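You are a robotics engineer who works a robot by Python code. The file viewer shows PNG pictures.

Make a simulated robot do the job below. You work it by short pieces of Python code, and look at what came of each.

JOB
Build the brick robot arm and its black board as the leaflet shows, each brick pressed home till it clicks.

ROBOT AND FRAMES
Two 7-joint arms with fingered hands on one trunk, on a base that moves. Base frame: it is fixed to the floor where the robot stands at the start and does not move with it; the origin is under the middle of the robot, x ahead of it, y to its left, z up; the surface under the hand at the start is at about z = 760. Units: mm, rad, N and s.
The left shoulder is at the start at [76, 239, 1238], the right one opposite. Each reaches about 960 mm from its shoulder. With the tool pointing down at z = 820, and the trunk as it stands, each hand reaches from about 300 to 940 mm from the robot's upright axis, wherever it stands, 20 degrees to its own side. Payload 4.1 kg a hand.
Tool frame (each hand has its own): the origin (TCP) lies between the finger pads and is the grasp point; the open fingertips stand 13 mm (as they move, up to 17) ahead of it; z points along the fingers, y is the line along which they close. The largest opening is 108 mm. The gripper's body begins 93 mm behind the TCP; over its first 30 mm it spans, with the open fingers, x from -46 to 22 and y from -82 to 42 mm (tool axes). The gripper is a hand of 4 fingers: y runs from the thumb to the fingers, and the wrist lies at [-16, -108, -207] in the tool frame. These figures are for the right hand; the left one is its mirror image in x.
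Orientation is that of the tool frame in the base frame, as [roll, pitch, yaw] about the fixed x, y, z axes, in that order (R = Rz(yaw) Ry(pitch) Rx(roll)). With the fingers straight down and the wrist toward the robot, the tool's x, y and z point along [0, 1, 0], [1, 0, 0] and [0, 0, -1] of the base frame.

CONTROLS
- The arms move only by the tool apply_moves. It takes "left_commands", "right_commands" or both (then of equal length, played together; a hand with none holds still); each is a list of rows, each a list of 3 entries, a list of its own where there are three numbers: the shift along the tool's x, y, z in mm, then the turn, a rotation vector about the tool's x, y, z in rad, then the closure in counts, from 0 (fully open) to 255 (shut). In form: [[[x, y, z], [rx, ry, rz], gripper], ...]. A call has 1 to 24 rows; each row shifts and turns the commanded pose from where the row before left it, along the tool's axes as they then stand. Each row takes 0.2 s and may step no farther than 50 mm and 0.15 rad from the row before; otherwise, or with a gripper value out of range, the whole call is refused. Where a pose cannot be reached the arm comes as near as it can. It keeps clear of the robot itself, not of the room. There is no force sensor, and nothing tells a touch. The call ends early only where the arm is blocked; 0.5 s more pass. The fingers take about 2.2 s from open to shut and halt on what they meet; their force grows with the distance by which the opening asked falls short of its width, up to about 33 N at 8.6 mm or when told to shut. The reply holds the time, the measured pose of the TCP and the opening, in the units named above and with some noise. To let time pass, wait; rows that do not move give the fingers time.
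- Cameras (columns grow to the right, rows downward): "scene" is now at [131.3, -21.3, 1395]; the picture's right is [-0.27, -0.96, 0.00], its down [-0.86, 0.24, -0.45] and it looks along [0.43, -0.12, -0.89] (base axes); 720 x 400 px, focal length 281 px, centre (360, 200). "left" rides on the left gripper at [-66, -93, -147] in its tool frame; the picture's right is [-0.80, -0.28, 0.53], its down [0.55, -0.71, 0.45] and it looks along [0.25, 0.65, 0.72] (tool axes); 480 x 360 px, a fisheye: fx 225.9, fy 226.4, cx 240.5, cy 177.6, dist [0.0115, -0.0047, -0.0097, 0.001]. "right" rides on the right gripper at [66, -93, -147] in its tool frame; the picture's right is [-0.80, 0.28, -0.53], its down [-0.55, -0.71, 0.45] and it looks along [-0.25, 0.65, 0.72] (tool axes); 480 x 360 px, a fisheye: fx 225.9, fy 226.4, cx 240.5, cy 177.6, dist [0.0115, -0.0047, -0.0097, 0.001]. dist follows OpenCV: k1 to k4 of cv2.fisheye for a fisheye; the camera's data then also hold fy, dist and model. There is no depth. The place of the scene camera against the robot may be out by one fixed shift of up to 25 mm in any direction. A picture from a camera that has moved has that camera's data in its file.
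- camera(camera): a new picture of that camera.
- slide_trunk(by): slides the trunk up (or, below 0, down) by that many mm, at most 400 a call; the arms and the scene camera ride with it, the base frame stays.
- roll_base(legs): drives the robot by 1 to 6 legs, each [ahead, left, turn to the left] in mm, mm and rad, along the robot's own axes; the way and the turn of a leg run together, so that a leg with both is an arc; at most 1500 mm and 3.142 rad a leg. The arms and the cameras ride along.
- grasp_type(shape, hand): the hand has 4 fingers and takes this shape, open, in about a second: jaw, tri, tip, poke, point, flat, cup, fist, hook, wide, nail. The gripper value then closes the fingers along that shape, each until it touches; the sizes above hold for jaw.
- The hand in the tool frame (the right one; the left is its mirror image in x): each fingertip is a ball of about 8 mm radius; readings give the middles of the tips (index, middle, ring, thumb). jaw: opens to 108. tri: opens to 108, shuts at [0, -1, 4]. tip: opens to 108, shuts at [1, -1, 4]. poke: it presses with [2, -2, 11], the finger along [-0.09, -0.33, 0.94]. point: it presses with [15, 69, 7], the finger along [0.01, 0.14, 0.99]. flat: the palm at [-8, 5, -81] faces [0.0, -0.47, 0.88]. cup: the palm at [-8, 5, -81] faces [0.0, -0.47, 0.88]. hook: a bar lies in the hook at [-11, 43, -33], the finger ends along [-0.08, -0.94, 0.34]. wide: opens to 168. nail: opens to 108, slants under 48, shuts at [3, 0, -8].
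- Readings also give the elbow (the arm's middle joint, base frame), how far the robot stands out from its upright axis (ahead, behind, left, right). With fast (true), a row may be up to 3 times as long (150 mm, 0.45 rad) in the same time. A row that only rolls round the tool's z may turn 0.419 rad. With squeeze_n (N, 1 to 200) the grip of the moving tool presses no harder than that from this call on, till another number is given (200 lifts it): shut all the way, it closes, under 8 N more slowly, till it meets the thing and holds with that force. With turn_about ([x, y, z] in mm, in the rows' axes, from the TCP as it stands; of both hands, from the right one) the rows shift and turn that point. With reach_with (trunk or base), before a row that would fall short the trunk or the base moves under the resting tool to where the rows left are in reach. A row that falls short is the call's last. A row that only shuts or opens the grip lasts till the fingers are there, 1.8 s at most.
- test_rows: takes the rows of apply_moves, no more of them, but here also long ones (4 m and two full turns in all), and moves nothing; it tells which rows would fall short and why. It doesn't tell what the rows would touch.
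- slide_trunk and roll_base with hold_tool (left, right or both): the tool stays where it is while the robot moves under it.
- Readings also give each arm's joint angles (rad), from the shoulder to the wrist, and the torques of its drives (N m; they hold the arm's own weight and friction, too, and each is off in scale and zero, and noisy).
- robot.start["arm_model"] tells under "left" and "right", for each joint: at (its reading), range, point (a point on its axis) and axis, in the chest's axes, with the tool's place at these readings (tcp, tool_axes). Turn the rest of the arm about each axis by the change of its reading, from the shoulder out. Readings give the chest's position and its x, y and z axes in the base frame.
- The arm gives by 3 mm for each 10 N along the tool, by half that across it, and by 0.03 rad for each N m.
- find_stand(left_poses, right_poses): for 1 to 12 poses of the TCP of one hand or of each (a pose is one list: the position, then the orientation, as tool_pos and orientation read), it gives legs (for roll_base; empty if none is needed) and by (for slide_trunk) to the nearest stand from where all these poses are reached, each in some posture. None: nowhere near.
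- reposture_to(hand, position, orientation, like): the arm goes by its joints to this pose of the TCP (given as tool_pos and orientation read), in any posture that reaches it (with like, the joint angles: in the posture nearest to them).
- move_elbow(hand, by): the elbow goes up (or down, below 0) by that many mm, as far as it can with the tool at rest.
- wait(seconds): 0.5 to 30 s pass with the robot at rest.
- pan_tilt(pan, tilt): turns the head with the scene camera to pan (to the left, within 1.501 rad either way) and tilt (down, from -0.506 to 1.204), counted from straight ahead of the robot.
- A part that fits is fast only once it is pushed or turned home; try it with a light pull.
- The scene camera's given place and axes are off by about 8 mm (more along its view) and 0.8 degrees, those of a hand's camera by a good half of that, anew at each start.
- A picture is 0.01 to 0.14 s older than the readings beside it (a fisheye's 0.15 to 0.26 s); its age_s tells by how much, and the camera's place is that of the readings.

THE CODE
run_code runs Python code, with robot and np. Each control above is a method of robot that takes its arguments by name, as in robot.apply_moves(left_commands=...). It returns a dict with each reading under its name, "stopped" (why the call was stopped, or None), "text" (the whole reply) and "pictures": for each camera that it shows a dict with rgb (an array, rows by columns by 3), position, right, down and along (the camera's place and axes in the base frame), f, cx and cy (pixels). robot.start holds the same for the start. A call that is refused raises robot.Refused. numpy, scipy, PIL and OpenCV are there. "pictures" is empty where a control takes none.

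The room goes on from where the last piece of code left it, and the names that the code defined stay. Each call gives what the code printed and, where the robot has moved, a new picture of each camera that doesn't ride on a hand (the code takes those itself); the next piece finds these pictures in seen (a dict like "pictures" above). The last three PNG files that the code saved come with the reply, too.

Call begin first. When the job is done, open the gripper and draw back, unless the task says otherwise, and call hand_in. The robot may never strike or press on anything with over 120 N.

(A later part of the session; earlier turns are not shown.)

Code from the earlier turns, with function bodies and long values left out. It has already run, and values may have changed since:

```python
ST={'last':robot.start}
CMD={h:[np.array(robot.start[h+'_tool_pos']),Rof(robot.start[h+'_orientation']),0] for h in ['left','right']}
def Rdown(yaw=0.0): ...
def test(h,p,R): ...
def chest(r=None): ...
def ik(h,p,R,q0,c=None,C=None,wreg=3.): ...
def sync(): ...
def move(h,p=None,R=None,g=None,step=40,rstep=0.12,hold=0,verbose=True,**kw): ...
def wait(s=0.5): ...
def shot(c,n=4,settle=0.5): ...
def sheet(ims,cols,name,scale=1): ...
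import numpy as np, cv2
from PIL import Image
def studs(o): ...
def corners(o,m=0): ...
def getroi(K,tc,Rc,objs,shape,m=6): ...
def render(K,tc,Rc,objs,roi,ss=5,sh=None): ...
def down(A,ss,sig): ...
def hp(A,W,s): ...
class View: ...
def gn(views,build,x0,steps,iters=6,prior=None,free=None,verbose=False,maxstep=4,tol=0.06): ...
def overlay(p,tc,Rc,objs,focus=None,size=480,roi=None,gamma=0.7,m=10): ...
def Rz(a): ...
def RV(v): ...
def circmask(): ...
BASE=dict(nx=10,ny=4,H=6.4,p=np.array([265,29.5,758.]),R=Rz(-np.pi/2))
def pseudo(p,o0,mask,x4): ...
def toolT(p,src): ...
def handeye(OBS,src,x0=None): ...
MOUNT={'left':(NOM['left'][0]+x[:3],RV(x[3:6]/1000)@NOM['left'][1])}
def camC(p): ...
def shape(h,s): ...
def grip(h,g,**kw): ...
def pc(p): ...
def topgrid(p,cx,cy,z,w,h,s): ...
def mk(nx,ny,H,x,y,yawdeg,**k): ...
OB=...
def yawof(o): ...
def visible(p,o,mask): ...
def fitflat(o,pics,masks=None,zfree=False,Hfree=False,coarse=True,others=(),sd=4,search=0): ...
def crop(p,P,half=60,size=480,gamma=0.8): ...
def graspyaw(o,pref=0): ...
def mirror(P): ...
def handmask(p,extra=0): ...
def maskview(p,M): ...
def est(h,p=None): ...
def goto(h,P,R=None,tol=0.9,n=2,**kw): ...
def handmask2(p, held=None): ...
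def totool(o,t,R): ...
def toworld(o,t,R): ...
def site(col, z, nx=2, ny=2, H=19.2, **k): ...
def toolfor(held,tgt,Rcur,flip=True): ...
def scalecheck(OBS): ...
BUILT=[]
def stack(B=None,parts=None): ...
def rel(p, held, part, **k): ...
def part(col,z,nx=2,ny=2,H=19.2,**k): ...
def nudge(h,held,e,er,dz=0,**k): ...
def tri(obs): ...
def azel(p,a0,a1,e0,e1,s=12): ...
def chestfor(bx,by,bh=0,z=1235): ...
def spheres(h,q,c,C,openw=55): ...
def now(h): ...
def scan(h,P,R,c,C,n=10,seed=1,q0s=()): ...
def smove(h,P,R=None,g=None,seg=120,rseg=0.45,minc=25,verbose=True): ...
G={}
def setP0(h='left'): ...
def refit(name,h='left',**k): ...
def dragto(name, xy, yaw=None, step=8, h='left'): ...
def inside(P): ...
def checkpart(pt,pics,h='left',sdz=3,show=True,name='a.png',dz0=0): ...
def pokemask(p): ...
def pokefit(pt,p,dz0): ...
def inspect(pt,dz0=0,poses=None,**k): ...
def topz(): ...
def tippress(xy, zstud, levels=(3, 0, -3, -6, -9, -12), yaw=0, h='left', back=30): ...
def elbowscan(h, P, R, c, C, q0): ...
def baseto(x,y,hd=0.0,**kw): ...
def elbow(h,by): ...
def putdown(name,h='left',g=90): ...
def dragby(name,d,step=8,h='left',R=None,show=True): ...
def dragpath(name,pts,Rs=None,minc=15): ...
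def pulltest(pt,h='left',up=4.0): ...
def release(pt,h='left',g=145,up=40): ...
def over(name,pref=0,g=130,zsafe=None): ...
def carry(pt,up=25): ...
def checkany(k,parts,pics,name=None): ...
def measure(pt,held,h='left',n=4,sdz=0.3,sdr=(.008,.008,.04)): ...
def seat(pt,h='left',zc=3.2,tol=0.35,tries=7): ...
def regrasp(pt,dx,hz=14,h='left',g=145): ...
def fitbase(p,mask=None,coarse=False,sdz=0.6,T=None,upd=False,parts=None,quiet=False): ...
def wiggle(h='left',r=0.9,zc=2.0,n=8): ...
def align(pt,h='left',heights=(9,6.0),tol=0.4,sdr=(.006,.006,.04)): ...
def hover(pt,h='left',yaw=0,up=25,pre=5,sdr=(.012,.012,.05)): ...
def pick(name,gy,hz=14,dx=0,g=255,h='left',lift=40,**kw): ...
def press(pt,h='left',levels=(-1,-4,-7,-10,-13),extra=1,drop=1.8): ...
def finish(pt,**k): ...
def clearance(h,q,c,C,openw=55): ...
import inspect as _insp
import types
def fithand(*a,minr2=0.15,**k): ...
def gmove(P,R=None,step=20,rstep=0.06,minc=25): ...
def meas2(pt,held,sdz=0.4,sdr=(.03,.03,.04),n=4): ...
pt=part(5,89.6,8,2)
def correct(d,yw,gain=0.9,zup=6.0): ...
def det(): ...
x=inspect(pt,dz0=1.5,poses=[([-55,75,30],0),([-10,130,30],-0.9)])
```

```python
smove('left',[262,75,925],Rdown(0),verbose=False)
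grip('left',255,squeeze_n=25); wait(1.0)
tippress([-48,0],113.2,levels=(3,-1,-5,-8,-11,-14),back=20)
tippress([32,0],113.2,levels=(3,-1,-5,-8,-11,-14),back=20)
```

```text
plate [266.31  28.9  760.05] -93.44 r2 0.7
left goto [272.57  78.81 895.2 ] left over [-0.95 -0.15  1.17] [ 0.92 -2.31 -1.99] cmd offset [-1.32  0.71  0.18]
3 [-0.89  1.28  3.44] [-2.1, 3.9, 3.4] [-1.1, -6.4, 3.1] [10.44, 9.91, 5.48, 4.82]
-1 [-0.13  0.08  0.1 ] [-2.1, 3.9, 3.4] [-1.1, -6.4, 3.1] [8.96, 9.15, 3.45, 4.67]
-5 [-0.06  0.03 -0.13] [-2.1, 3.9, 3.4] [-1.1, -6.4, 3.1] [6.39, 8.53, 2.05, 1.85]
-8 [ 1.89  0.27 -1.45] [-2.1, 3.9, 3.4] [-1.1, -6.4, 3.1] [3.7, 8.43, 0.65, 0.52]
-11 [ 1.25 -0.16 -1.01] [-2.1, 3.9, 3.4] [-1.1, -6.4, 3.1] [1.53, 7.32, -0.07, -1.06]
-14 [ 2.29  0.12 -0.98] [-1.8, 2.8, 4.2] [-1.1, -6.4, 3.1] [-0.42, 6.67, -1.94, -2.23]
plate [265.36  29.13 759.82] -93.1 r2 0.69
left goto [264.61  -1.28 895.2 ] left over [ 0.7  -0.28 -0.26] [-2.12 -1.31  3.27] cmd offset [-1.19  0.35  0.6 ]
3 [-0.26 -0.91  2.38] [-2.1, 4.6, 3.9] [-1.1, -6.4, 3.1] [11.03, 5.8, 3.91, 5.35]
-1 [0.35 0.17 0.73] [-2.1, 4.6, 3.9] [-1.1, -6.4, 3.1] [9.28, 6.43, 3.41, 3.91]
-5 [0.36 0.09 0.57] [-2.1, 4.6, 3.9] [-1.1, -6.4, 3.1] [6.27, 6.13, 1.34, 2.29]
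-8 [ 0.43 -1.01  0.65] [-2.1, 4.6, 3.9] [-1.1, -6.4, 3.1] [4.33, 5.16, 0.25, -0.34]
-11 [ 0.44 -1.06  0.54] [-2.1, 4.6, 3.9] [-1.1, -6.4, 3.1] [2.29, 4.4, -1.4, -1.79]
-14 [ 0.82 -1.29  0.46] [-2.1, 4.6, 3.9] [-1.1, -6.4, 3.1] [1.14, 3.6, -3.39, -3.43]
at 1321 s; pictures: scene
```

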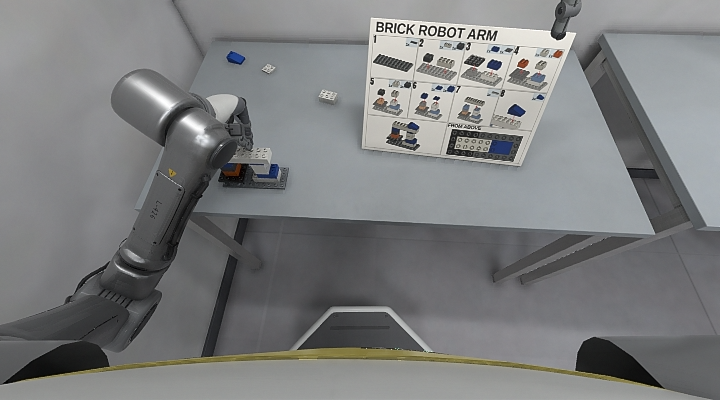

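```python
def jointfit(pt,pics,dz0=0,parts=None,show=True,name='a.png'):
    parts=BUILT if parts is None else parts; Ts=[camC(p) for p in pics]; Bs=[]
    for p,T in zip(pics,Ts):
        B=fitbase(p,parts=parts+[dict(pt,p=pt['p']+[0,0,dz0])],upd=True,quiet=True)
        S=(render(p,*T,[toworld(dict(pt,p=pt['p']+[0,0,dz0]),B['p'],B['R'])],[0,0,480,360],1)>0).astype(np.uint8)
        M=handmask2(p)[1]&(1-cv2.dilate(S,np.ones((7,7),np.uint8)))
        Bs.append(fitbase(p,mask=M,parts=parts,sdz=3,quiet=False))
    k=len(parts)+1
    def build(x,i):
        o=dict(pt,p=pt['p']+x[:3],R=RV(x[3:])@pt['R']); return stack(Bs[i],parts+[o]),*Ts[i],None
    x0=np.r_[0,0,dz0,0,0,0.]
    views=[View(p,build(x0,i)[0],*Ts[i],mask=handmask2(p)[1],focus=[k]) for i,p in enumerate(pics)]
    x,sd=gn(views,build,x0,[.3,.3,.4,.015,.015,.012],iters=8,prior=(x0,[.3,.3,3,.05,.05,.05]))
    print('part off by',x[:3],'rot',x[3:]*1000,'r2',[round(float(v.r2),2) for v in views])
    if show: sheet([overlay(p,*Ts[i],build(x,i)[0],focus=[k],size=600,m=15) for i,p in enumerate(pics)],1,name)
    return x
print('before column presses'); jointfit(pt,G['pics'],0,show=False); jointfit(pt,G['pics'],1.5,show=False)
grip('left',100)
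x=inspect(pt,dz0=0,poses=[([-55,75,30],0),([-10,130,30],-0.9)])
print('after'); jointfit(pt,G['pics'],1.5,show=False); jointfit(pt,G['pics'],0)
```

```text
before column presses
plate [266.57  29.38 759.21] -93.45 r2 0.67
plate [266.47  29.45 759.38] -93.38 r2 0.67
part off by [-0.28  0.01  0.29] rot [4.76 3.76 4.38] r2 [0.84, 0.88]
plate [266.53  29.34 759.37] -93.53 r2 0.67
plate [266.51  29.37 759.27] -93.37 r2 0.67
part off by [-0.42 -0.15  0.5 ] rot [3.77 5.53 5.45] r2 [0.83, 0.88]
plate [266.36  29.18 759.04] -93.03 r2 0.77
plate [266.37  29.18 759.02] -93.02 r2 0.77
plate [265.79  29.78 758.96] -93.02 r2 0.78
part off by [-0.11  0.08 -0.02] rot [2.67 2.29 1.67] r2 [0.85, 0.89]
after
plate [266.34  28.94 758.99] -93.12 r2 0.68
plate [265.76  29.67 758.27] -93.04 r2 0.65
part off by [-0.36 -0.15  0.71] rot [2.96 4.6  2.99] r2 [0.8, 0.88]
plate [266.3   28.94 759.08] -93.12 r2 0.68
plate [265.73  29.73 758.44] -93.03 r2 0.65
part off by [-0.3  -0.03  0.42] rot [5.22 3.41 3.08] r2 [0.83, 0.86]
at 1328 s; pictures: scene, a.png
```

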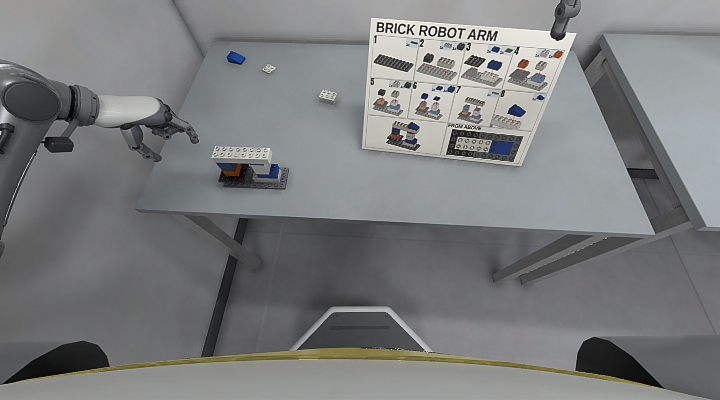

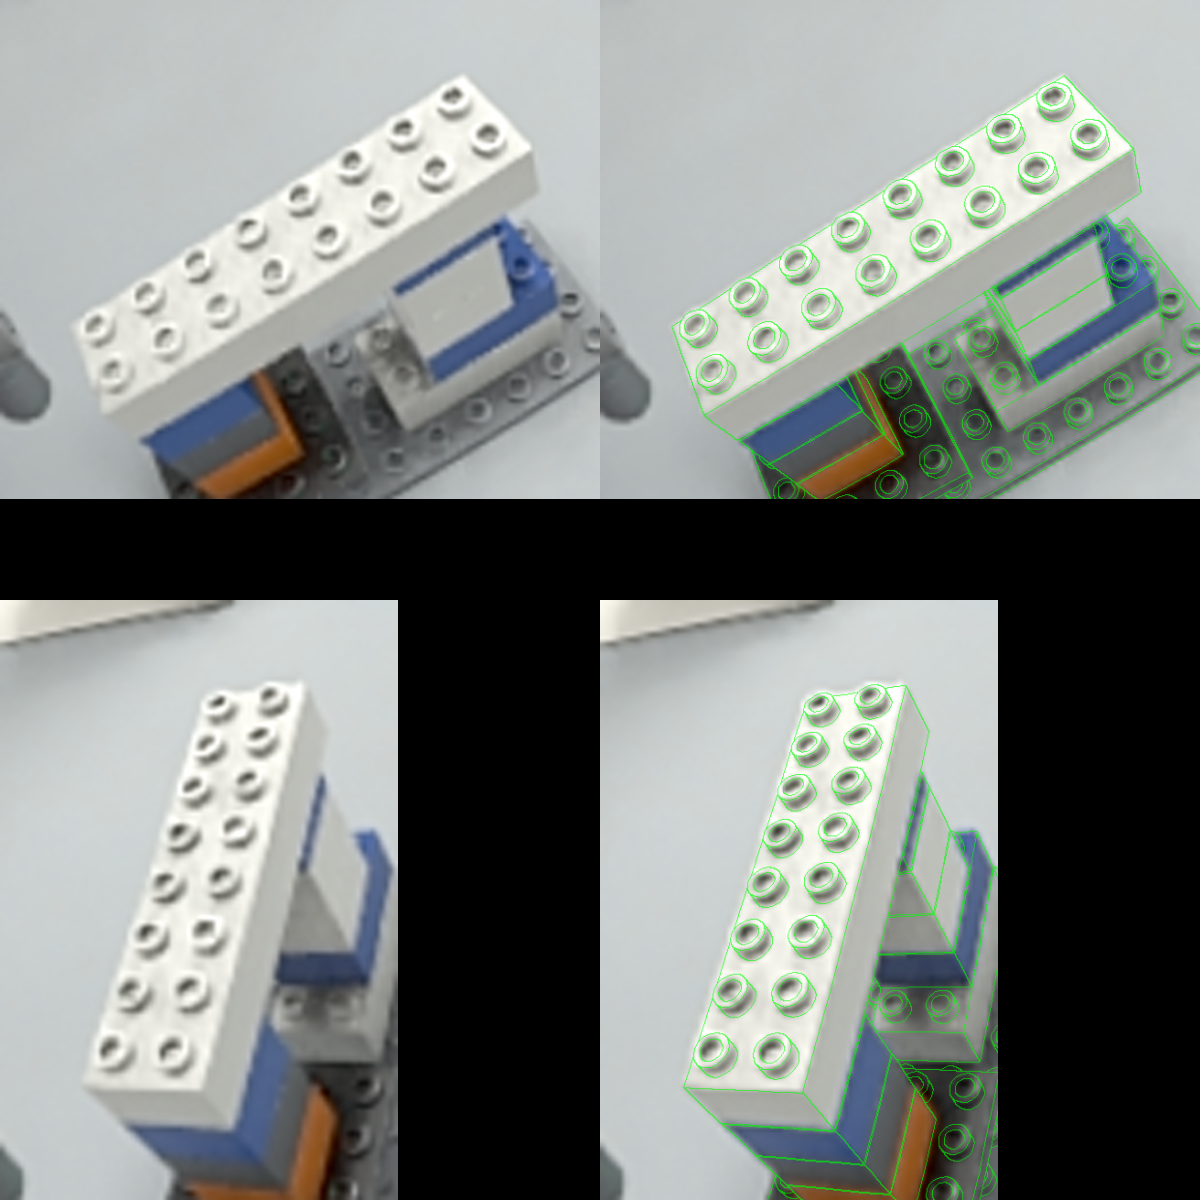

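```python
BUILT.append(pt)
print(MOUNT['left'][0])
def modelclear(h,q,c,C,openw=45):
    S=spheres(h,q,c,C,openw); Q=(S[:,:3]-BASE['p'])@BASE['R']; best=1e9
    for o in [dict(nx=10,ny=4,H=6.4,p=np.zeros(3))]+BUILT:
        e=np.maximum(np.abs(Q-o['p']-[0,0,(o['H']+4.4)/2])-[o['nx']*8,o['ny']*8,(o['H']+4.4)/2],0); best=min(best,(np.linalg.norm(e,axis=1)-S[:,3]).min())
    return int(best),int((S[:,2]-S[:,3])[S[:,0]>140].min()-760)
def campose(C,pitch,yaw): 
    R=Rz(yaw)@RV([0,-pitch,0])@Rdown(0); return np.array(C,float)-R@MOUNT['left'][0],R
c0,C0=chest(); q0=ST['last']['left_joint angles']
for Cc,pi,ya in (([140,100,850],0.7,0),([140,100,870],0.6,0),([140,90,850],0.8,0),([140,60,850],0.8,0.3),([140,20,850],0.8,0.6)):
    P,R=campose(Cc,pi,ya); q,err,mg=ik('left',P,R,np.array(q0),c0,C0)
    print(Cc,pi,ya,P,round(err,1),np.round(q,2),clearance('left',q,c0,C0),modelclear('left',q,c0,C0), test('left',P,R)[:150])
```

```text
[ -66.73  -88.05 -147.78]
[140, 100, 850] 0.7 0 [302.55 166.73 793.7 ] 0.0 [-0.22  0.36 -0.07  1.85 -0.   -0.27  0.35] {'leaf': 390, 'lwall': 167, 'fwall': 513, 'table': 55, 'model': 73} (35, 14) every row is in reach
left fingertips at the last pose, as now bent (base frame): [[339.0, 166.0, 816.0], [269.0, 176.0, 830.0], [260.0, 194.0, 835.0]
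[140, 100, 870] 0.6 0 [296.11 166.73 797.75] 0.0 [-0.22  0.43 -0.1   1.91  0.02 -0.42  0.41] {'leaf': 395, 'lwall': 167, 'fwall': 517, 'table': 68, 'model': 72} (38, 20) every row is in reach
left fingertips at the last pose, as now bent (base frame): [[335.0, 166.0, 817.0], [266.0, 176.0, 838.0], [258.0, 194.0, 843.0]
[140, 90, 850] 0.8 0 [307.36 156.73 810.21] 0.0 [-0.23  0.3  -0.04  1.85 -0.04 -0.17  0.33] {'leaf': 381, 'lwall': 178, 'fwall': 511, 'table': 60, 'model': 69} (30, 28) every row is in reach
left fingertips at the last pose, as now bent (base frame): [[341.0, 156.0, 836.0], [270.0, 166.0, 843.0], [261.0, 184.0, 846.0]
[140, 60, 850] 0.8 0.3 [280.16 173.21 810.21] 0.0 [-0.28  0.34 -0.09  1.75 -1.23 -0.36  1.59] {'leaf': 356, 'lwall': 188, 'fwall': 540, 'table': 60, 'model': 79} (31, 28) every row is in reach
left fingertips at the last pose, as now bent (base frame): [[313.0, 182.0, 836.0], [242.0, 170.0, 843.0], [228.0, 185.0, 847.0]
[140, 20, 850] 0.8 0.6 [240.45 169.57 810.21] 0.0 [-0.3   0.33 -0.26  1.82 -1.27 -0.83  1.61] {'leaf': 325, 'lwall': 202, 'fwall': 581, 'table': 60, 'model': 97} (33, 28) every row is in reach
left fingertips at the last pose, as now bent (base frame): [[269.0, 188.0, 836.0], [205.0, 155.0, 843.0], [187.0, 165.0, 846.0]
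at 1328 s; pictures: scene
```

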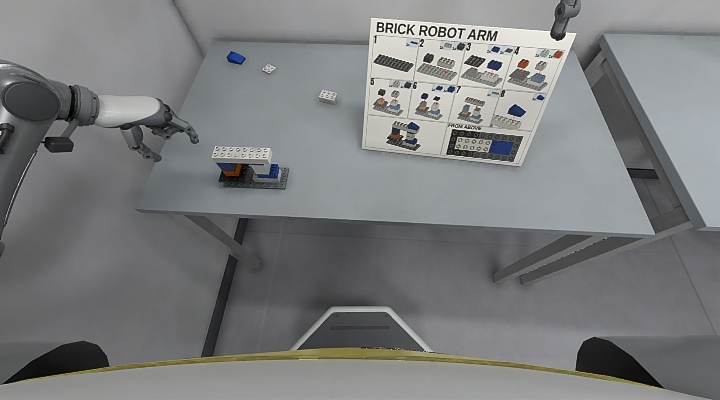

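```python
pt=part(7.5,108.8,3,2,19.2,slope=True)
for bx,by in ((-30,-230),(-30,-130),(20,-230),(20,-300)):
    c=np.array([bx,by,c0[2]])
    for yaw in (0,-0.44):
        res=elbowscan('left',np.r_[722,170,776],Rdown(yaw),c,np.eye(3),q0)
        print(bx,by,yaw,[(ez,cl) for ez,q,cl in res][:2])
smove('left',[258,150,945],verbose=False); smove('left',[420,90,945],Rdown(-0.2)); print(ST['last']['left_elbow'])
```

```text
-30 -230 0 [(1040, {'leaf': 363, 'lwall': 93, 'fwall': 72, 'table': 69, 'model': 147}), (1080, {'leaf': 363, 'lwall': 74, 'fwall': 72, 'table': 69, 'model': 180})]
-30 -230 -0.44 [(1040, {'leaf': 402, 'lwall': 72, 'fwall': 69, 'table': 69, 'model': 142}), (1080, {'leaf': 402, 'lwall': 72, 'fwall': 69, 'table': 69, 'model': 186})]
-30 -130 0 [(1040, {'leaf': 363, 'lwall': 16, 'fwall': 72, 'table': 69, 'model': 188}), (1080, {'leaf': 363, 'lwall': 0, 'fwall': 72, 'table': 69, 'model': 215})]
-30 -130 -0.44 [(1040, {'leaf': 402, 'lwall': 16, 'fwall': 69, 'table': 69, 'model': 199}), (1080, {'leaf': 402, 'lwall': -1, 'fwall': 69, 'table': 69, 'model': 229})]
20 -230 0 [(1040, {'leaf': 363, 'lwall': 57, 'fwall': 72, 'table': 69, 'model': 166}), (1080, {'leaf': 363, 'lwall': 40, 'fwall': 72, 'table': 69, 'model': 197})]
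20 -230 -0.44 [(1040, {'leaf': 402, 'lwall': 61, 'fwall': 69, 'table': 69, 'model': 168}), (1080, {'leaf': 402, 'lwall': 42, 'fwall': 69, 'table': 69, 'model': 206})]
20 -300 0 [(1040, {'leaf': 363, 'lwall': 120, 'fwall': 72, 'table': 69, 'model': 133}), (1080, {'leaf': 363, 'lwall': 100, 'fwall': 72, 'table': 69, 'model': 169})]
20 -300 -0.44 [(1040, {'leaf': 402, 'lwall': 72, 'fwall': 69, 'table': 69, 'model': 128}), (1080, {'leaf': 402, 'lwall': 72, 'fwall': 69, 'table': 69, 'model': 174})]
left at [420.   88.5 943.2] {'leaf': 323, 'lwall': 127, 'fwall': 368, 'table': 203, 'model': 164} q [0.524, 0.668, -0.26, 1.862, 0.648, -1.485, 0.351]
[26.8, 222.5, 994.7]
at 1331 s; pictures: scene
```

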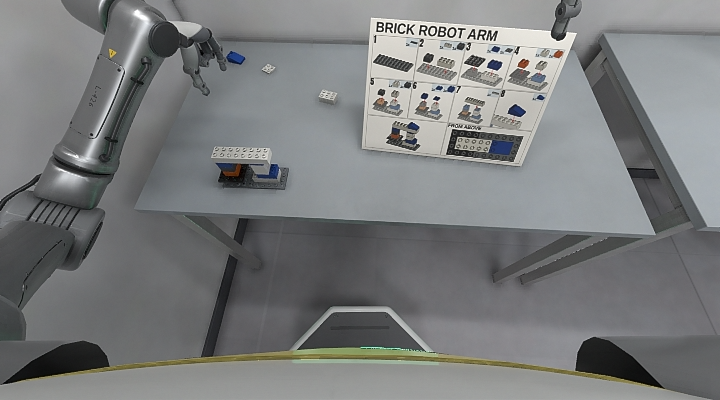

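```python
elbow('left',50); sync()
baseto(0,-290,0); sync()
shape('left','tri'); grip('left',120)
smove('left',[680,190,900],Rdown(-0.3)); p=shot('left')
Image.fromarray(crop(p,[722,170,770],70,700)).save('a.png')
```

```text
elbow [26.7, 267.2, 1041.5] [0.567, 0.848, -0.445, 1.878, 0.744, -1.34, 0.506] {'leaf': 324, 'lwall': 81, 'fwall': 369, 'table': 240, 'model': 193} None
base [0.5, -285.7, -0.001] None L [680.1, 31.5, 941.9] R [538.2, -538.0, 1168.7]
    {'leaf': 234, 'lwall': 124, 'fwall': 108, 'table': 218, 'model': 132} {'leaf': 145, 'lwall': 829, 'fwall': 214, 'table': 437, 'model': 564} []
left at [680.2 190.4 901.1] {'leaf': 394, 'lwall': 75, 'fwall': 117, 'table': 198, 'model': 181} q [0.456, 1.007, -0.314, 1.6, 1.07, -1.089, 0.035]
at 1341 s; pictures: scene, a.png
```

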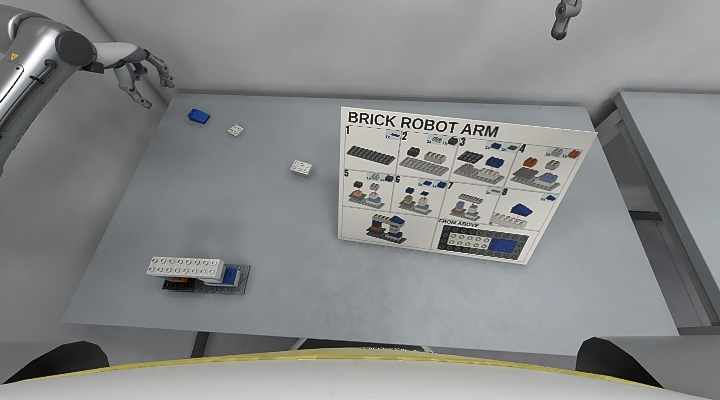

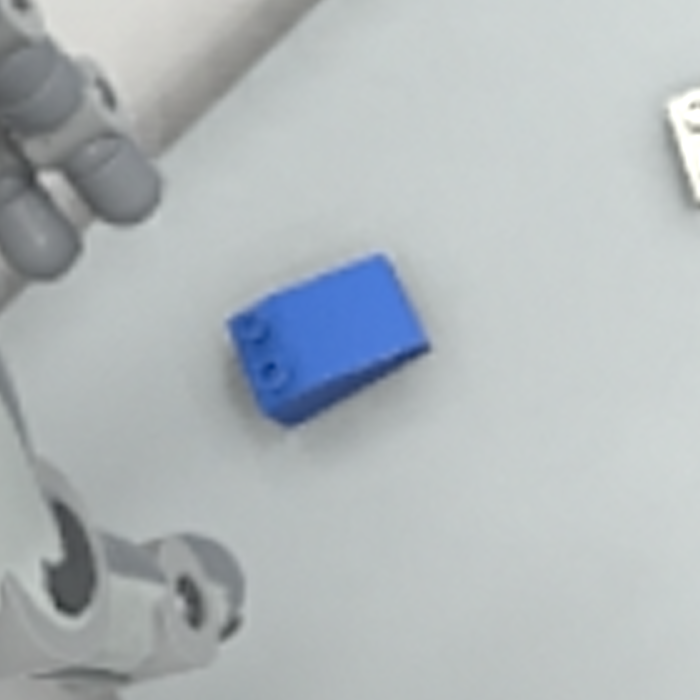

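```python
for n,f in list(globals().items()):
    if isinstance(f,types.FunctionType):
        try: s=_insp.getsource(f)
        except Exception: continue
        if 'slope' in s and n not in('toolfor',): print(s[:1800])
best=None
for ya in (-100,-115,-130):
  for dy in (0,6):
    o2,s,r2=fitflat(mk(3,2,19.2,722,170+dy,ya,slope=True),[p],[handmask2(p)[1]],sd=8)
    if best is None or r2[0]>best[0]: best=(r2[0],o2)
    print(o2['p'],np.degrees(yawof(o2)),r2)
OB['slope']=best[1]
Image.fromarray(overlay(p,*camC(p),[best[1]],size=700,m=15)).save('a.png')
```

```text
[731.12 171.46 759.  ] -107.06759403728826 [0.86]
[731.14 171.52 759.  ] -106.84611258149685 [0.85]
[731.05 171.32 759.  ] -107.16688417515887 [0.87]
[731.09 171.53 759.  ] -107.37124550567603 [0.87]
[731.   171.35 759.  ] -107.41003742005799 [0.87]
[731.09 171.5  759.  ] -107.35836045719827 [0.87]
at 1341 s; pictures: a.png
```

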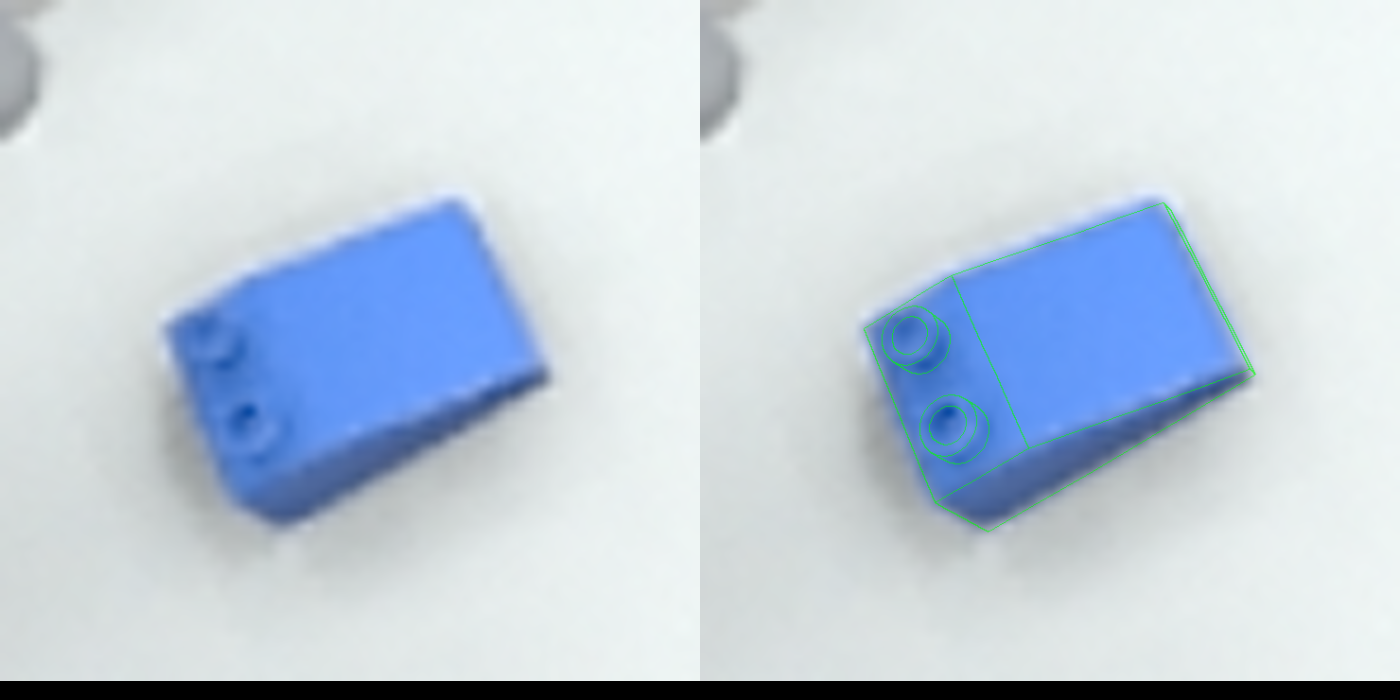

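```python
p1=p; gy=graspyaw(OB['slope'],0); print(np.degrees(gy))
smove('left',[690,195,825],Rdown(gy)); p2=shot('left')
smove('left',[733,178,818],Rdown(gy)); p3=shot('left')
for lip in (3.4,4.4,5.0,5.6,6.4,7.2):
    out=[]
    for q in (p1,p2,p3):
        o2,s,r2=fitflat(dict(OB['slope'],lip=lip),[q],[handmask2(q)[1]],coarse=False); out.append((r2[0],np.round(o2['p'][:2],1).tolist(),round(np.degrees(yawof(o2)),1)))
    print(lip,out)
```

```text
-17.166884175158867
left at [688.5 192.9 829.2] {'leaf': 399, 'lwall': 73, 'fwall': 107, 'table': 126, 'model': 145} q [0.454, 0.916, -0.368, 1.447, 1.031, -0.981, -0.056]
left at [732.1 176.6 823.7] {'leaf': 393, 'lwall': 88, 'fwall': 62, 'table': 119, 'model': 131} q [0.578, 0.838, -0.421, 1.281, 1.021, -0.967, -0.101]
3.4 [(0.86, [731.0, 171.4], np.float64(-107.0)), (0.84, [729.5, 170.7], np.float64(-107.2)), (0.8, [731.3, 171.0], np.float64(-107.8))]
4.4 [(0.87, [731.0, 171.4], np.float64(-107.8)), (0.85, [729.4, 170.8], np.float64(-107.4)), (0.81, [731.2, 171.0], np.float64(-108.0))]
5.0 [(0.88, [731.0, 171.4], np.float64(-107.7)), (0.86, [729.4, 170.8], np.float64(-107.5)), (0.82, [731.2, 171.0], np.float64(-108.1))]
5.6 [(0.89, [730.9, 171.3], np.float64(-107.8)), (0.87, [729.3, 170.8], np.float64(-107.5)), (0.83, [731.2, 171.0], np.float64(-108.1))]
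6.4 [(0.89, [730.9, 171.4], np.float64(-108.1)), (0.87, [729.3, 170.9], np.float64(-107.8)), (0.83, [731.2, 171.0], np.float64(-108.2))]
7.2 [(0.89, [730.8, 171.5], np.float64(-108.1)), (0.86, [729.2, 170.9], np.float64(-108.1)), (0.84, [731.1, 171.1], np.float64(-108.3))]
at 1344 s; pictures: scene
```

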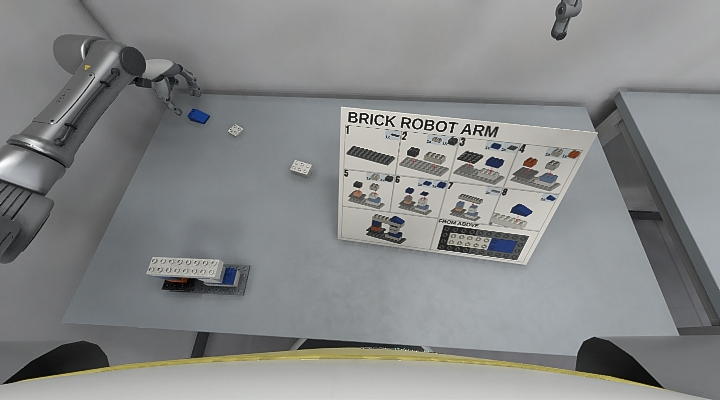

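```python
o2,s,r2=fitflat(dict(OB['slope'],lip=6.4),[p3],[handmask2(p3)[1]],coarse=False); OB['slope']=o2
pt=part(7.5,108.8,3,2,19.2,slope=True,lip=6.4)
gy=graspyaw(OB['slope'],0)
hl=pick('slope',gy,hz=11,dx=6,lift=40,squeeze_n=20); print(now('left'))
```

```text
seen at [730.79 171.46 759.  ] -108.1 moved [-0.36  0.42  0.  ] [0.83]
left goto [732.65 177.16 796.  ] left over [-0.51 -0.09 -0.07] [-0.24 -0.64 -1.75] cmd offset [ 1.14  0.49 -3.22]
gap 24.6 [[-10.5, 19.9, 4.6], [10.1, 19.7, 4.0], [26.6, -7.1, -66.1], [1.1, -21.8, 3.9]]
gap 24.0
expected [-5.23 -0.35 14.73]
in hand p [-6.89 -0.82 14.62] tilt [0.87 3.14] yaw -178.3 change [-1.65 -0.42 -0.1 ] [ 3.23 -0.83 28.36] r2 0.61
in hand p [-7.25 -1.03 14.66] tilt [7.47 0.69] yaw -177.37 change [-0.28 -0.25  0.04] [-2.52 -6.63 16.24] r2 0.55
{'leaf': 395, 'lwall': 85, 'fwall': 62, 'table': 109, 'model': 127}
at 1352 s; pictures: scene, c.png
```

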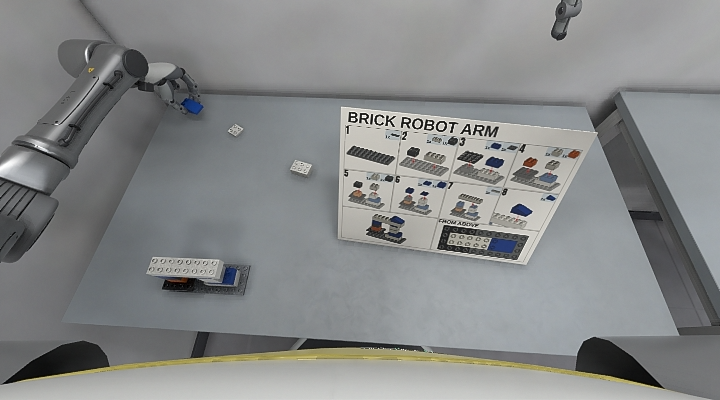

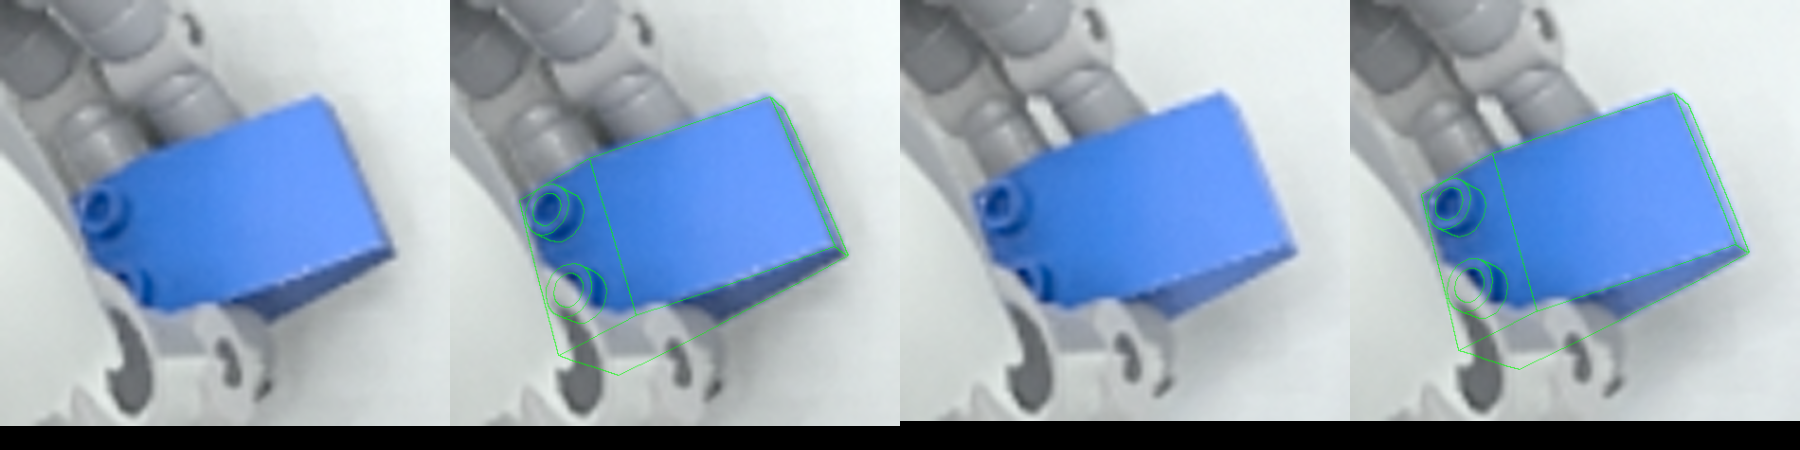

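```python
smove('left',[700,140,880],verbose=False); smove('left',[670,40,945],Rdown(0))
baseto(-260,-230,0); sync()
elbow('left',-70); sync()
carry(pt); print(G['P0'],now('left'))
```

```text
left at [668.3  39.9 950.6] {'leaf': 227, 'lwall': 129, 'fwall': 122, 'table': 204, 'model': 117} q [0.532, 0.815, -0.412, 1.936, 0.609, -1.452, 0.7]
base [-261.6, -230.9, -0.004] None L [410.4, 96.0, 949.3] R [279.0, -482.4, 1168.7]
    {'leaf': 329, 'lwall': 90, 'fwall': 385, 'table': 237, 'model': 190} {'leaf': 212, 'lwall': 787, 'fwall': 477, 'table': 463, 'model': 597} []
elbow [27.6, 162.4, 954.9] [0.499, 0.478, -0.11, 1.895, 0.394, -1.655, 0.38] {'leaf': 329, 'lwall': 186, 'fwall': 384, 'table': 168, 'model': 141} None
left at [265.6  -3.4 912.6] {'leaf': 267, 'lwall': 231, 'fwall': 521, 'table': 190, 'model': 163} q [0.239, 0.349, -0.339, 2.32, 0.129, -1.824, 0.532]
in hand p [-6.68 -0.84 14.66] tilt [-3.04  6.31] yaw -178.68 change [0.43 0.26 0.  ] [  5.67  10.59 -22.87] r2 0.54
plate [265.47  29.66 759.38] -93.0 r2 0.76
  brick must move [ -0.83  -0.42 -24.53] turn(mrad) [-17.94  -3.26 -22.55]
  brick must move [ -0.82  -0.39 -24.59] turn(mrad) [-17.94  -3.26 -22.52]
in hand p [-6.58 -0.76 14.69] tilt [-7.06  8.  ] yaw -179.16 change [0.04 0.1  0.03] [ 1.64  4.09 -8.43] r2 0.52
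  brick must move [ 0.14 -1.15 -8.13] turn(mrad) [ 0.51 -0.59 -9.24]
in hand p [-6.72 -1.   14.58] tilt [-9.8  7.7] yaw -179.07 change [-0.13 -0.14 -0.09] [ 1.34  6.81 -6.77] r2 0.52
  brick must move [ 0.51 -0.31 -6.41] turn(mrad) [-4.3  -0.51  1.51]
in hand p [-6.73 -0.93 14.84] tilt [-7.12  3.33] yaw -178.56 change [-0.1  -0.13  0.17] [-2.98  4.07  2.21] r2 0.55
  brick must move [-0.62  0.24 -5.39] turn(mrad) [-1.66  3.06 10.13]
in hand p [-6.78 -0.91 14.79] tilt [-10.03   2.02] yaw -178.01 change [-0.2  -0.13  0.13] [-4.21  6.94 11.77] r2 0.56
  brick must move [ 0.43 -0.1  -7.14] turn(mrad) [-3.8   2.28 12.22]
in hand p [-6.79 -0.91 14.82] tilt [-6.68  3.38] yaw -177.99 change [-0.16 -0.11  0.16] [-2.88  3.58 12.1 ] r2 0.57
  brick must move [ 0.44  0.74 -4.99] turn(mrad) [7.11 0.88 3.57]
in hand p [-6.85 -0.94 14.81] tilt [-6.53  3.71] yaw -177.91 change [-0.21 -0.14  0.15] [-2.54  3.42 13.52] r2 0.56
  brick must move [-0.33 -0.74 -6.88] turn(mrad) [-3.21 -0.93  4.39]
[264.5   -4.09 882.87] {'leaf': 261, 'lwall': 230, 'fwall': 521, 'table': 185, 'model': 139}
at 1371 s; pictures: scene, a.png
```

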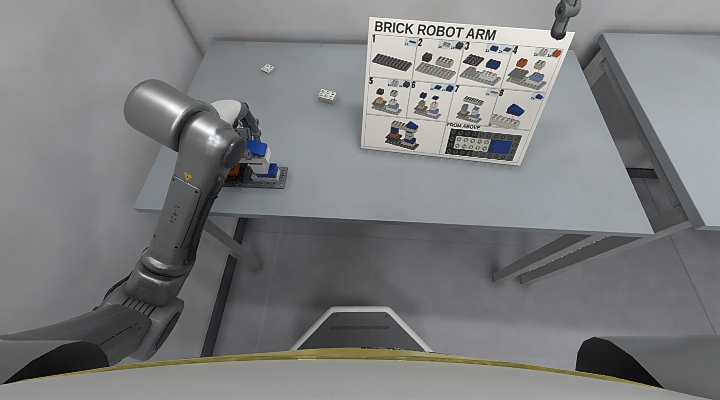

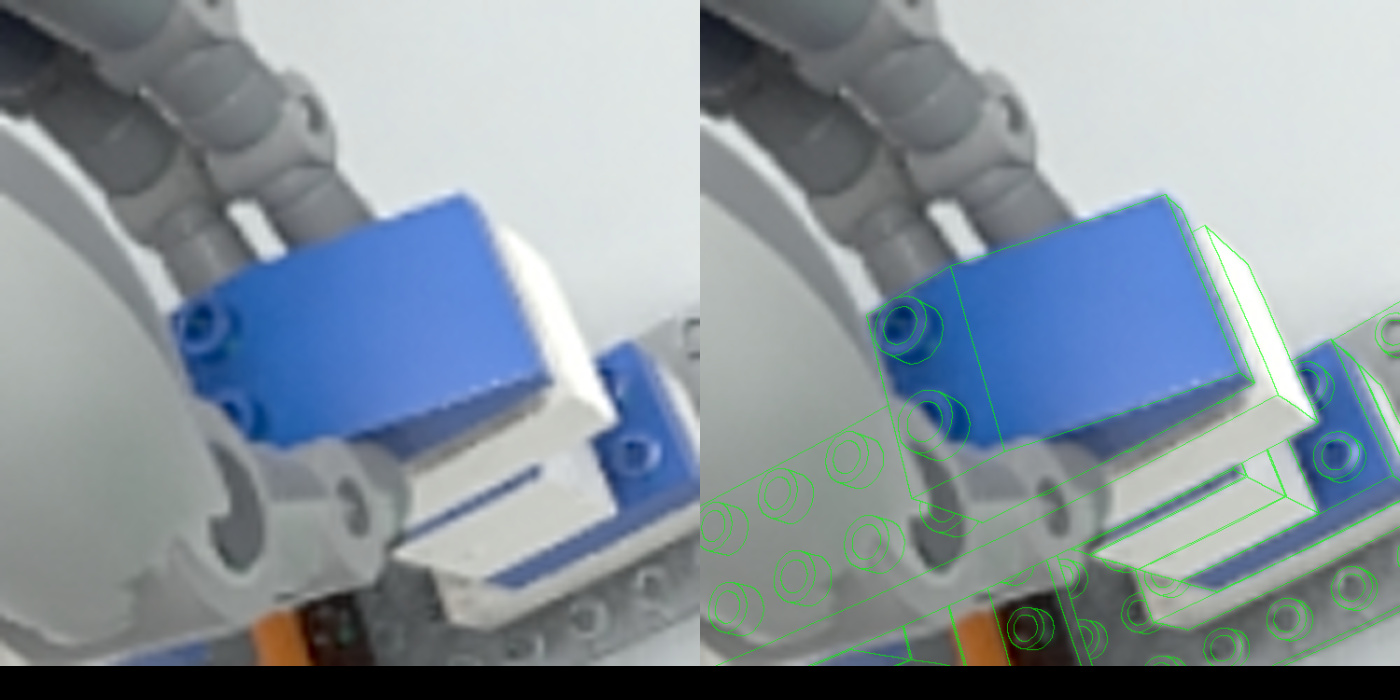

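```python
for z in (5.5,4.2):
    move('left',G['P0']+[0,0,z],step=1.5,verbose=False); print(z); d,yw,hw=meas2(pt,G['held'],sdz=.12,sdr=(.008,.008,.03))
wiggle(); d,yw,hw=meas2(pt,G['held'],sdz=.2,sdr=(.01,.01,.03)); det()
```

```text
5.5
  tool z 888.3 off [-0.94  0.43  4.7 ] height 6.08 side 0.51 yaw 6.9 tilt [3.32 0.54] r2 0.53 0.74 tq [10.88, 5.2, 3.74, 5.74] gap 24.1
4.2
  tool z 887.0 off [-0.96  0.45  3.6 ] height 5.03 side 0.51 yaw 3.1 tilt [ 4.17 -3.79] r2 0.55 0.73 tq [10.76, 4.5, 3.1, 5.28] gap 24.1
  tool z 885.4 off [-0.8   0.86  2.25] height 4.03 side 0.15 yaw 6.0 tilt [ 2.12 -4.67] r2 0.57 0.73 tq [9.55, 4.5, 3.06, 4.12] gap 23.9
   in hand [-6.51 -0.72 14.79] [-6.84 -1.04] -178.83 | base [264.6   29.03 759.57] -92.72 | tool [264.41  -3.6  885.37] [ -4.88  -3.63 -20.96]
at 1379 s; pictures: scene
```

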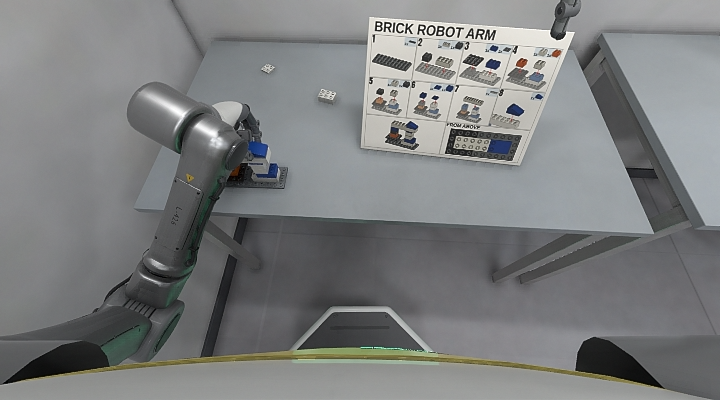

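```python
G['held']=G['hlast']
try:
    dn=press(pt); print(dn)
except Exception as e:
    print('ERR',e)
move('left',G['P0']+[0,0,-1.5],step=4,verbose=False); d,yw,hw=meas2(pt,G['hlast'],sdz=.5,sdr=(.02,.02,.03)); det()
```

```text
cmd -1 tool z 885.3 off [-0.67  0.62  3.08] height 4.43 side 0.18 tilt [ 10.77 -18.9 ] r2 0.58 0.75 tq 8.0 2.96
  cmd -4 tool z 884.6 off [-0.71  0.56  2.33] height 3.65 side 0.25 tilt [ -2.26 -15.3 ] r2 0.59 0.75 tq 6.28 1.77
  cmd -7 tool z 882.7 off [-0.46  0.27  1.78] height 2.52 side 0.22 tilt [-51.99  -1.45] r2 0.65 0.73 tq 5.32 1.27
  cmd -10 tool z 881.1 off [-0.45  0.4   0.81] height 1.69 side 0.14 tilt [-63.26 -11.24] r2 0.65 0.72 tq 4.15 -0.02
no drop
0
  tool z 882.6 off [-0.33 -0.09  1.97] height 2.15 side 0.33 yaw 7.6 tilt [-68.58  -1.14] r2 0.65 0.72 tq [7.8, 4.34, 2.21, 3.9] gap 24.0
   in hand [-7.36 -1.47 12.79] [62.22  5.58] -179.06 | base [264.81  28.27 759.11] -92.58 | tool [264.49  -3.94 882.64] [ -6.43  -4.99 -20.71]
at 1389 s; pictures: scene, c.png
```

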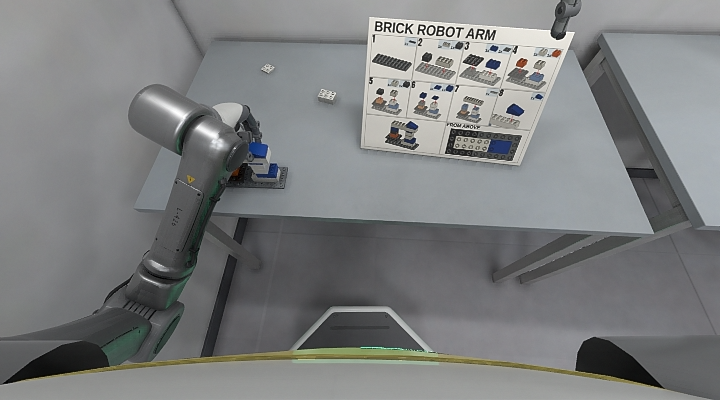

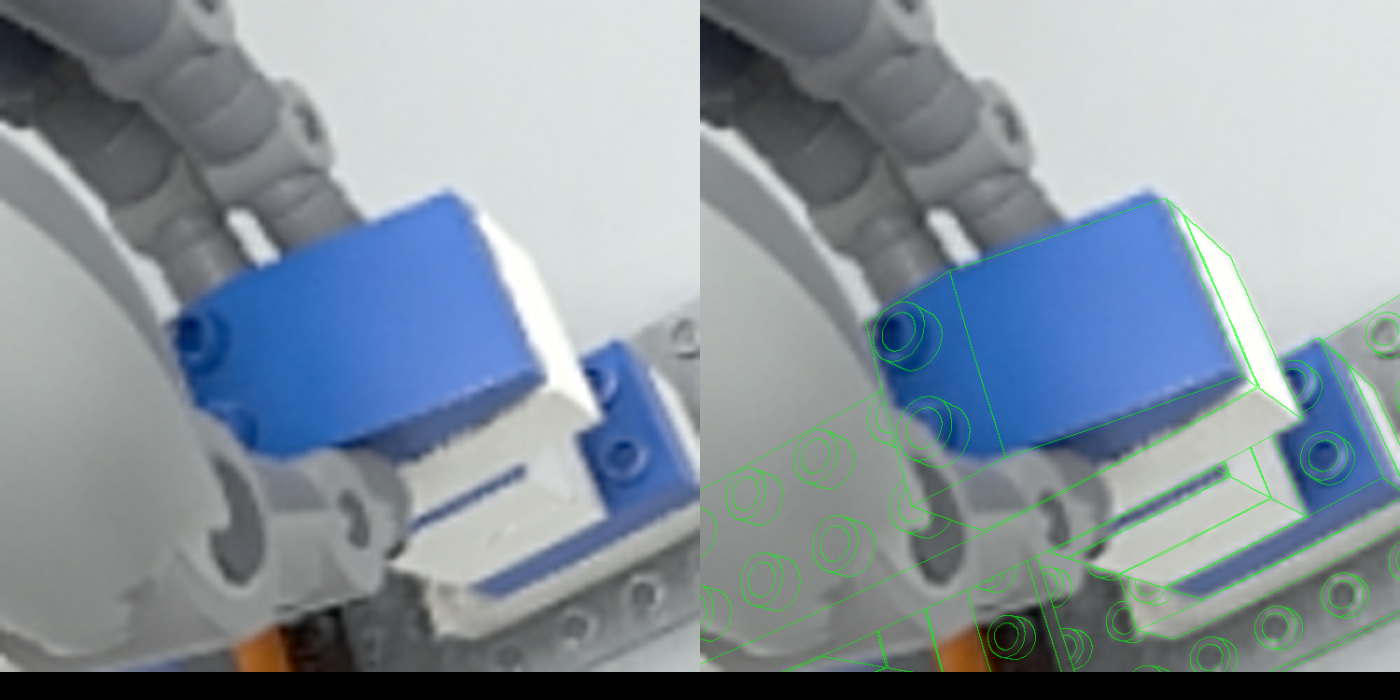

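```python
move('left',G['P0']+[0,0,-0.5],step=2,verbose=False); wait(0.5)
grip('left',145); move('left',CMD['left'][0]+[0,0,45],step=12,verbose=False)
shape('left','tip'); grip('left',100)
x=inspect(pt,dz0=1.5,poses=[([-55,55,30],0)],show=False); jointfit(pt,G['pics'],1.5,name='b.png')
smove('left',[262,-10,935],Rdown(0),verbose=False)
grip('left',255,squeeze_n=25); wait(1.0)
tippress([50,0],121.4,levels=(5,1,-2,-5,-8,-11,-14),back=35)
```

```text
plate [264.63  29.31 759.8 ] -92.77 r2 0.69
plate [264.68  29.31 759.38] -92.91 r2 0.7
part off by [-0.09  0.77  1.08] rot [ 18.22 -68.4    3.15] r2 [0.89]
plate [264.54  29.1  759.73] -92.93 r2 0.74
part off by [-0.21  0.49  1.18] rot [ 14.02 -72.44   2.22] r2 [0.89]
plate [264.31  27.11 760.93] -92.89 r2 0.77
left goto [262.36 -21.35 903.4 ] left over [ 0.47 -0.59  0.56] [ 2.53 -0.55  5.67] cmd offset [ 0.54 -0.14  0.96]
5 [0.02 0.07 4.58] [-1.4, 3.6, 4.3] [-0.4, -8.9, 3.9] [10.59, 4.19, 3.11, 5.06]
1 [1.9  0.03 3.29] [-2.1, 5.4, 4.5] [-1.9, -5.1, 3.6] [8.48, 4.74, 2.16, 3.59]
-2 [-0.   -0.2   2.66] [-1.7, 4.6, 4.5] [-2.4, -4.7, 2.6] [6.82, 5.43, 1.93, 1.34]
-5 [0.97 0.45 1.34] [-2.1, 5.7, 4.7] [-2.4, -4.7, 2.6] [5.93, 5.15, 2.29, 1.31]
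-8 [1.03 0.38 1.22] [-2.1, 5.7, 4.7] [-2.4, -4.7, 2.6] [4.89, 5.19, 0.94, -0.34]
-11 [ 1.9  -2.1  -0.15] [-1.9, 5.0, 5.2] [-1.3, -4.1, 3.2] [2.65, 6.35, 1.67, -1.06]
-14 [ 1.07 -2.03 -1.92] [-1.9, 5.0, 5.2] [-1.3, -4.1, 3.2] [1.13, 6.38, 0.44, -2.45]
at 1424 s; pictures: scene, b.png
```

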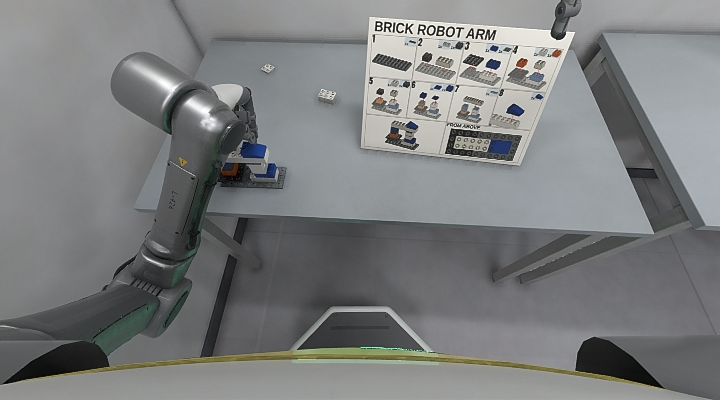

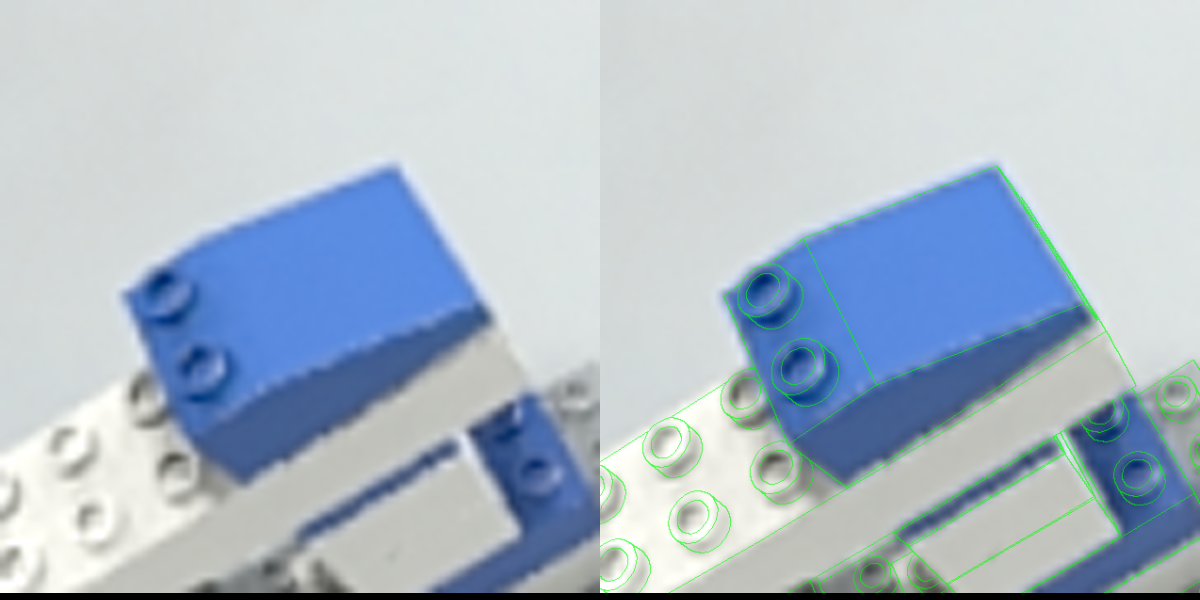

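```python
grip('left',100)
x=inspect(pt,dz0=0,poses=[([-55,55,30],0),([-10,130,30],-0.9)],show=False); jointfit(pt,G['pics'],1.5,show=False); jointfit(pt,G['pics'],0,name='b.png')
```

```text
plate [266.04  32.89 759.41] -92.62 r2 0.73
plate [266.06  32.97 759.46] -92.63 r2 0.73
plate [265.75  33.48 759.73] -92.72 r2 0.72
part off by [-0.22  0.1   0.18] rot [ 6.18 -5.32  8.06] r2 [0.88, 0.89]
plate [265.96  32.82 759.61] -92.79 r2 0.71
plate [265.56  33.63 760.13] -92.77 r2 0.71
part off by [-0.37  0.22  0.09] rot [ 6.88 -3.67 11.25] r2 [0.88, 0.87]
plate [265.88  32.77 759.74] -92.77 r2 0.71
plate [265.6   33.57 759.98] -92.73 r2 0.71
part off by [-0.36  0.1   0.22] rot [ 4.53 -4.22 10.59] r2 [0.88, 0.87]
at 1432 s; pictures: scene, b.png
```

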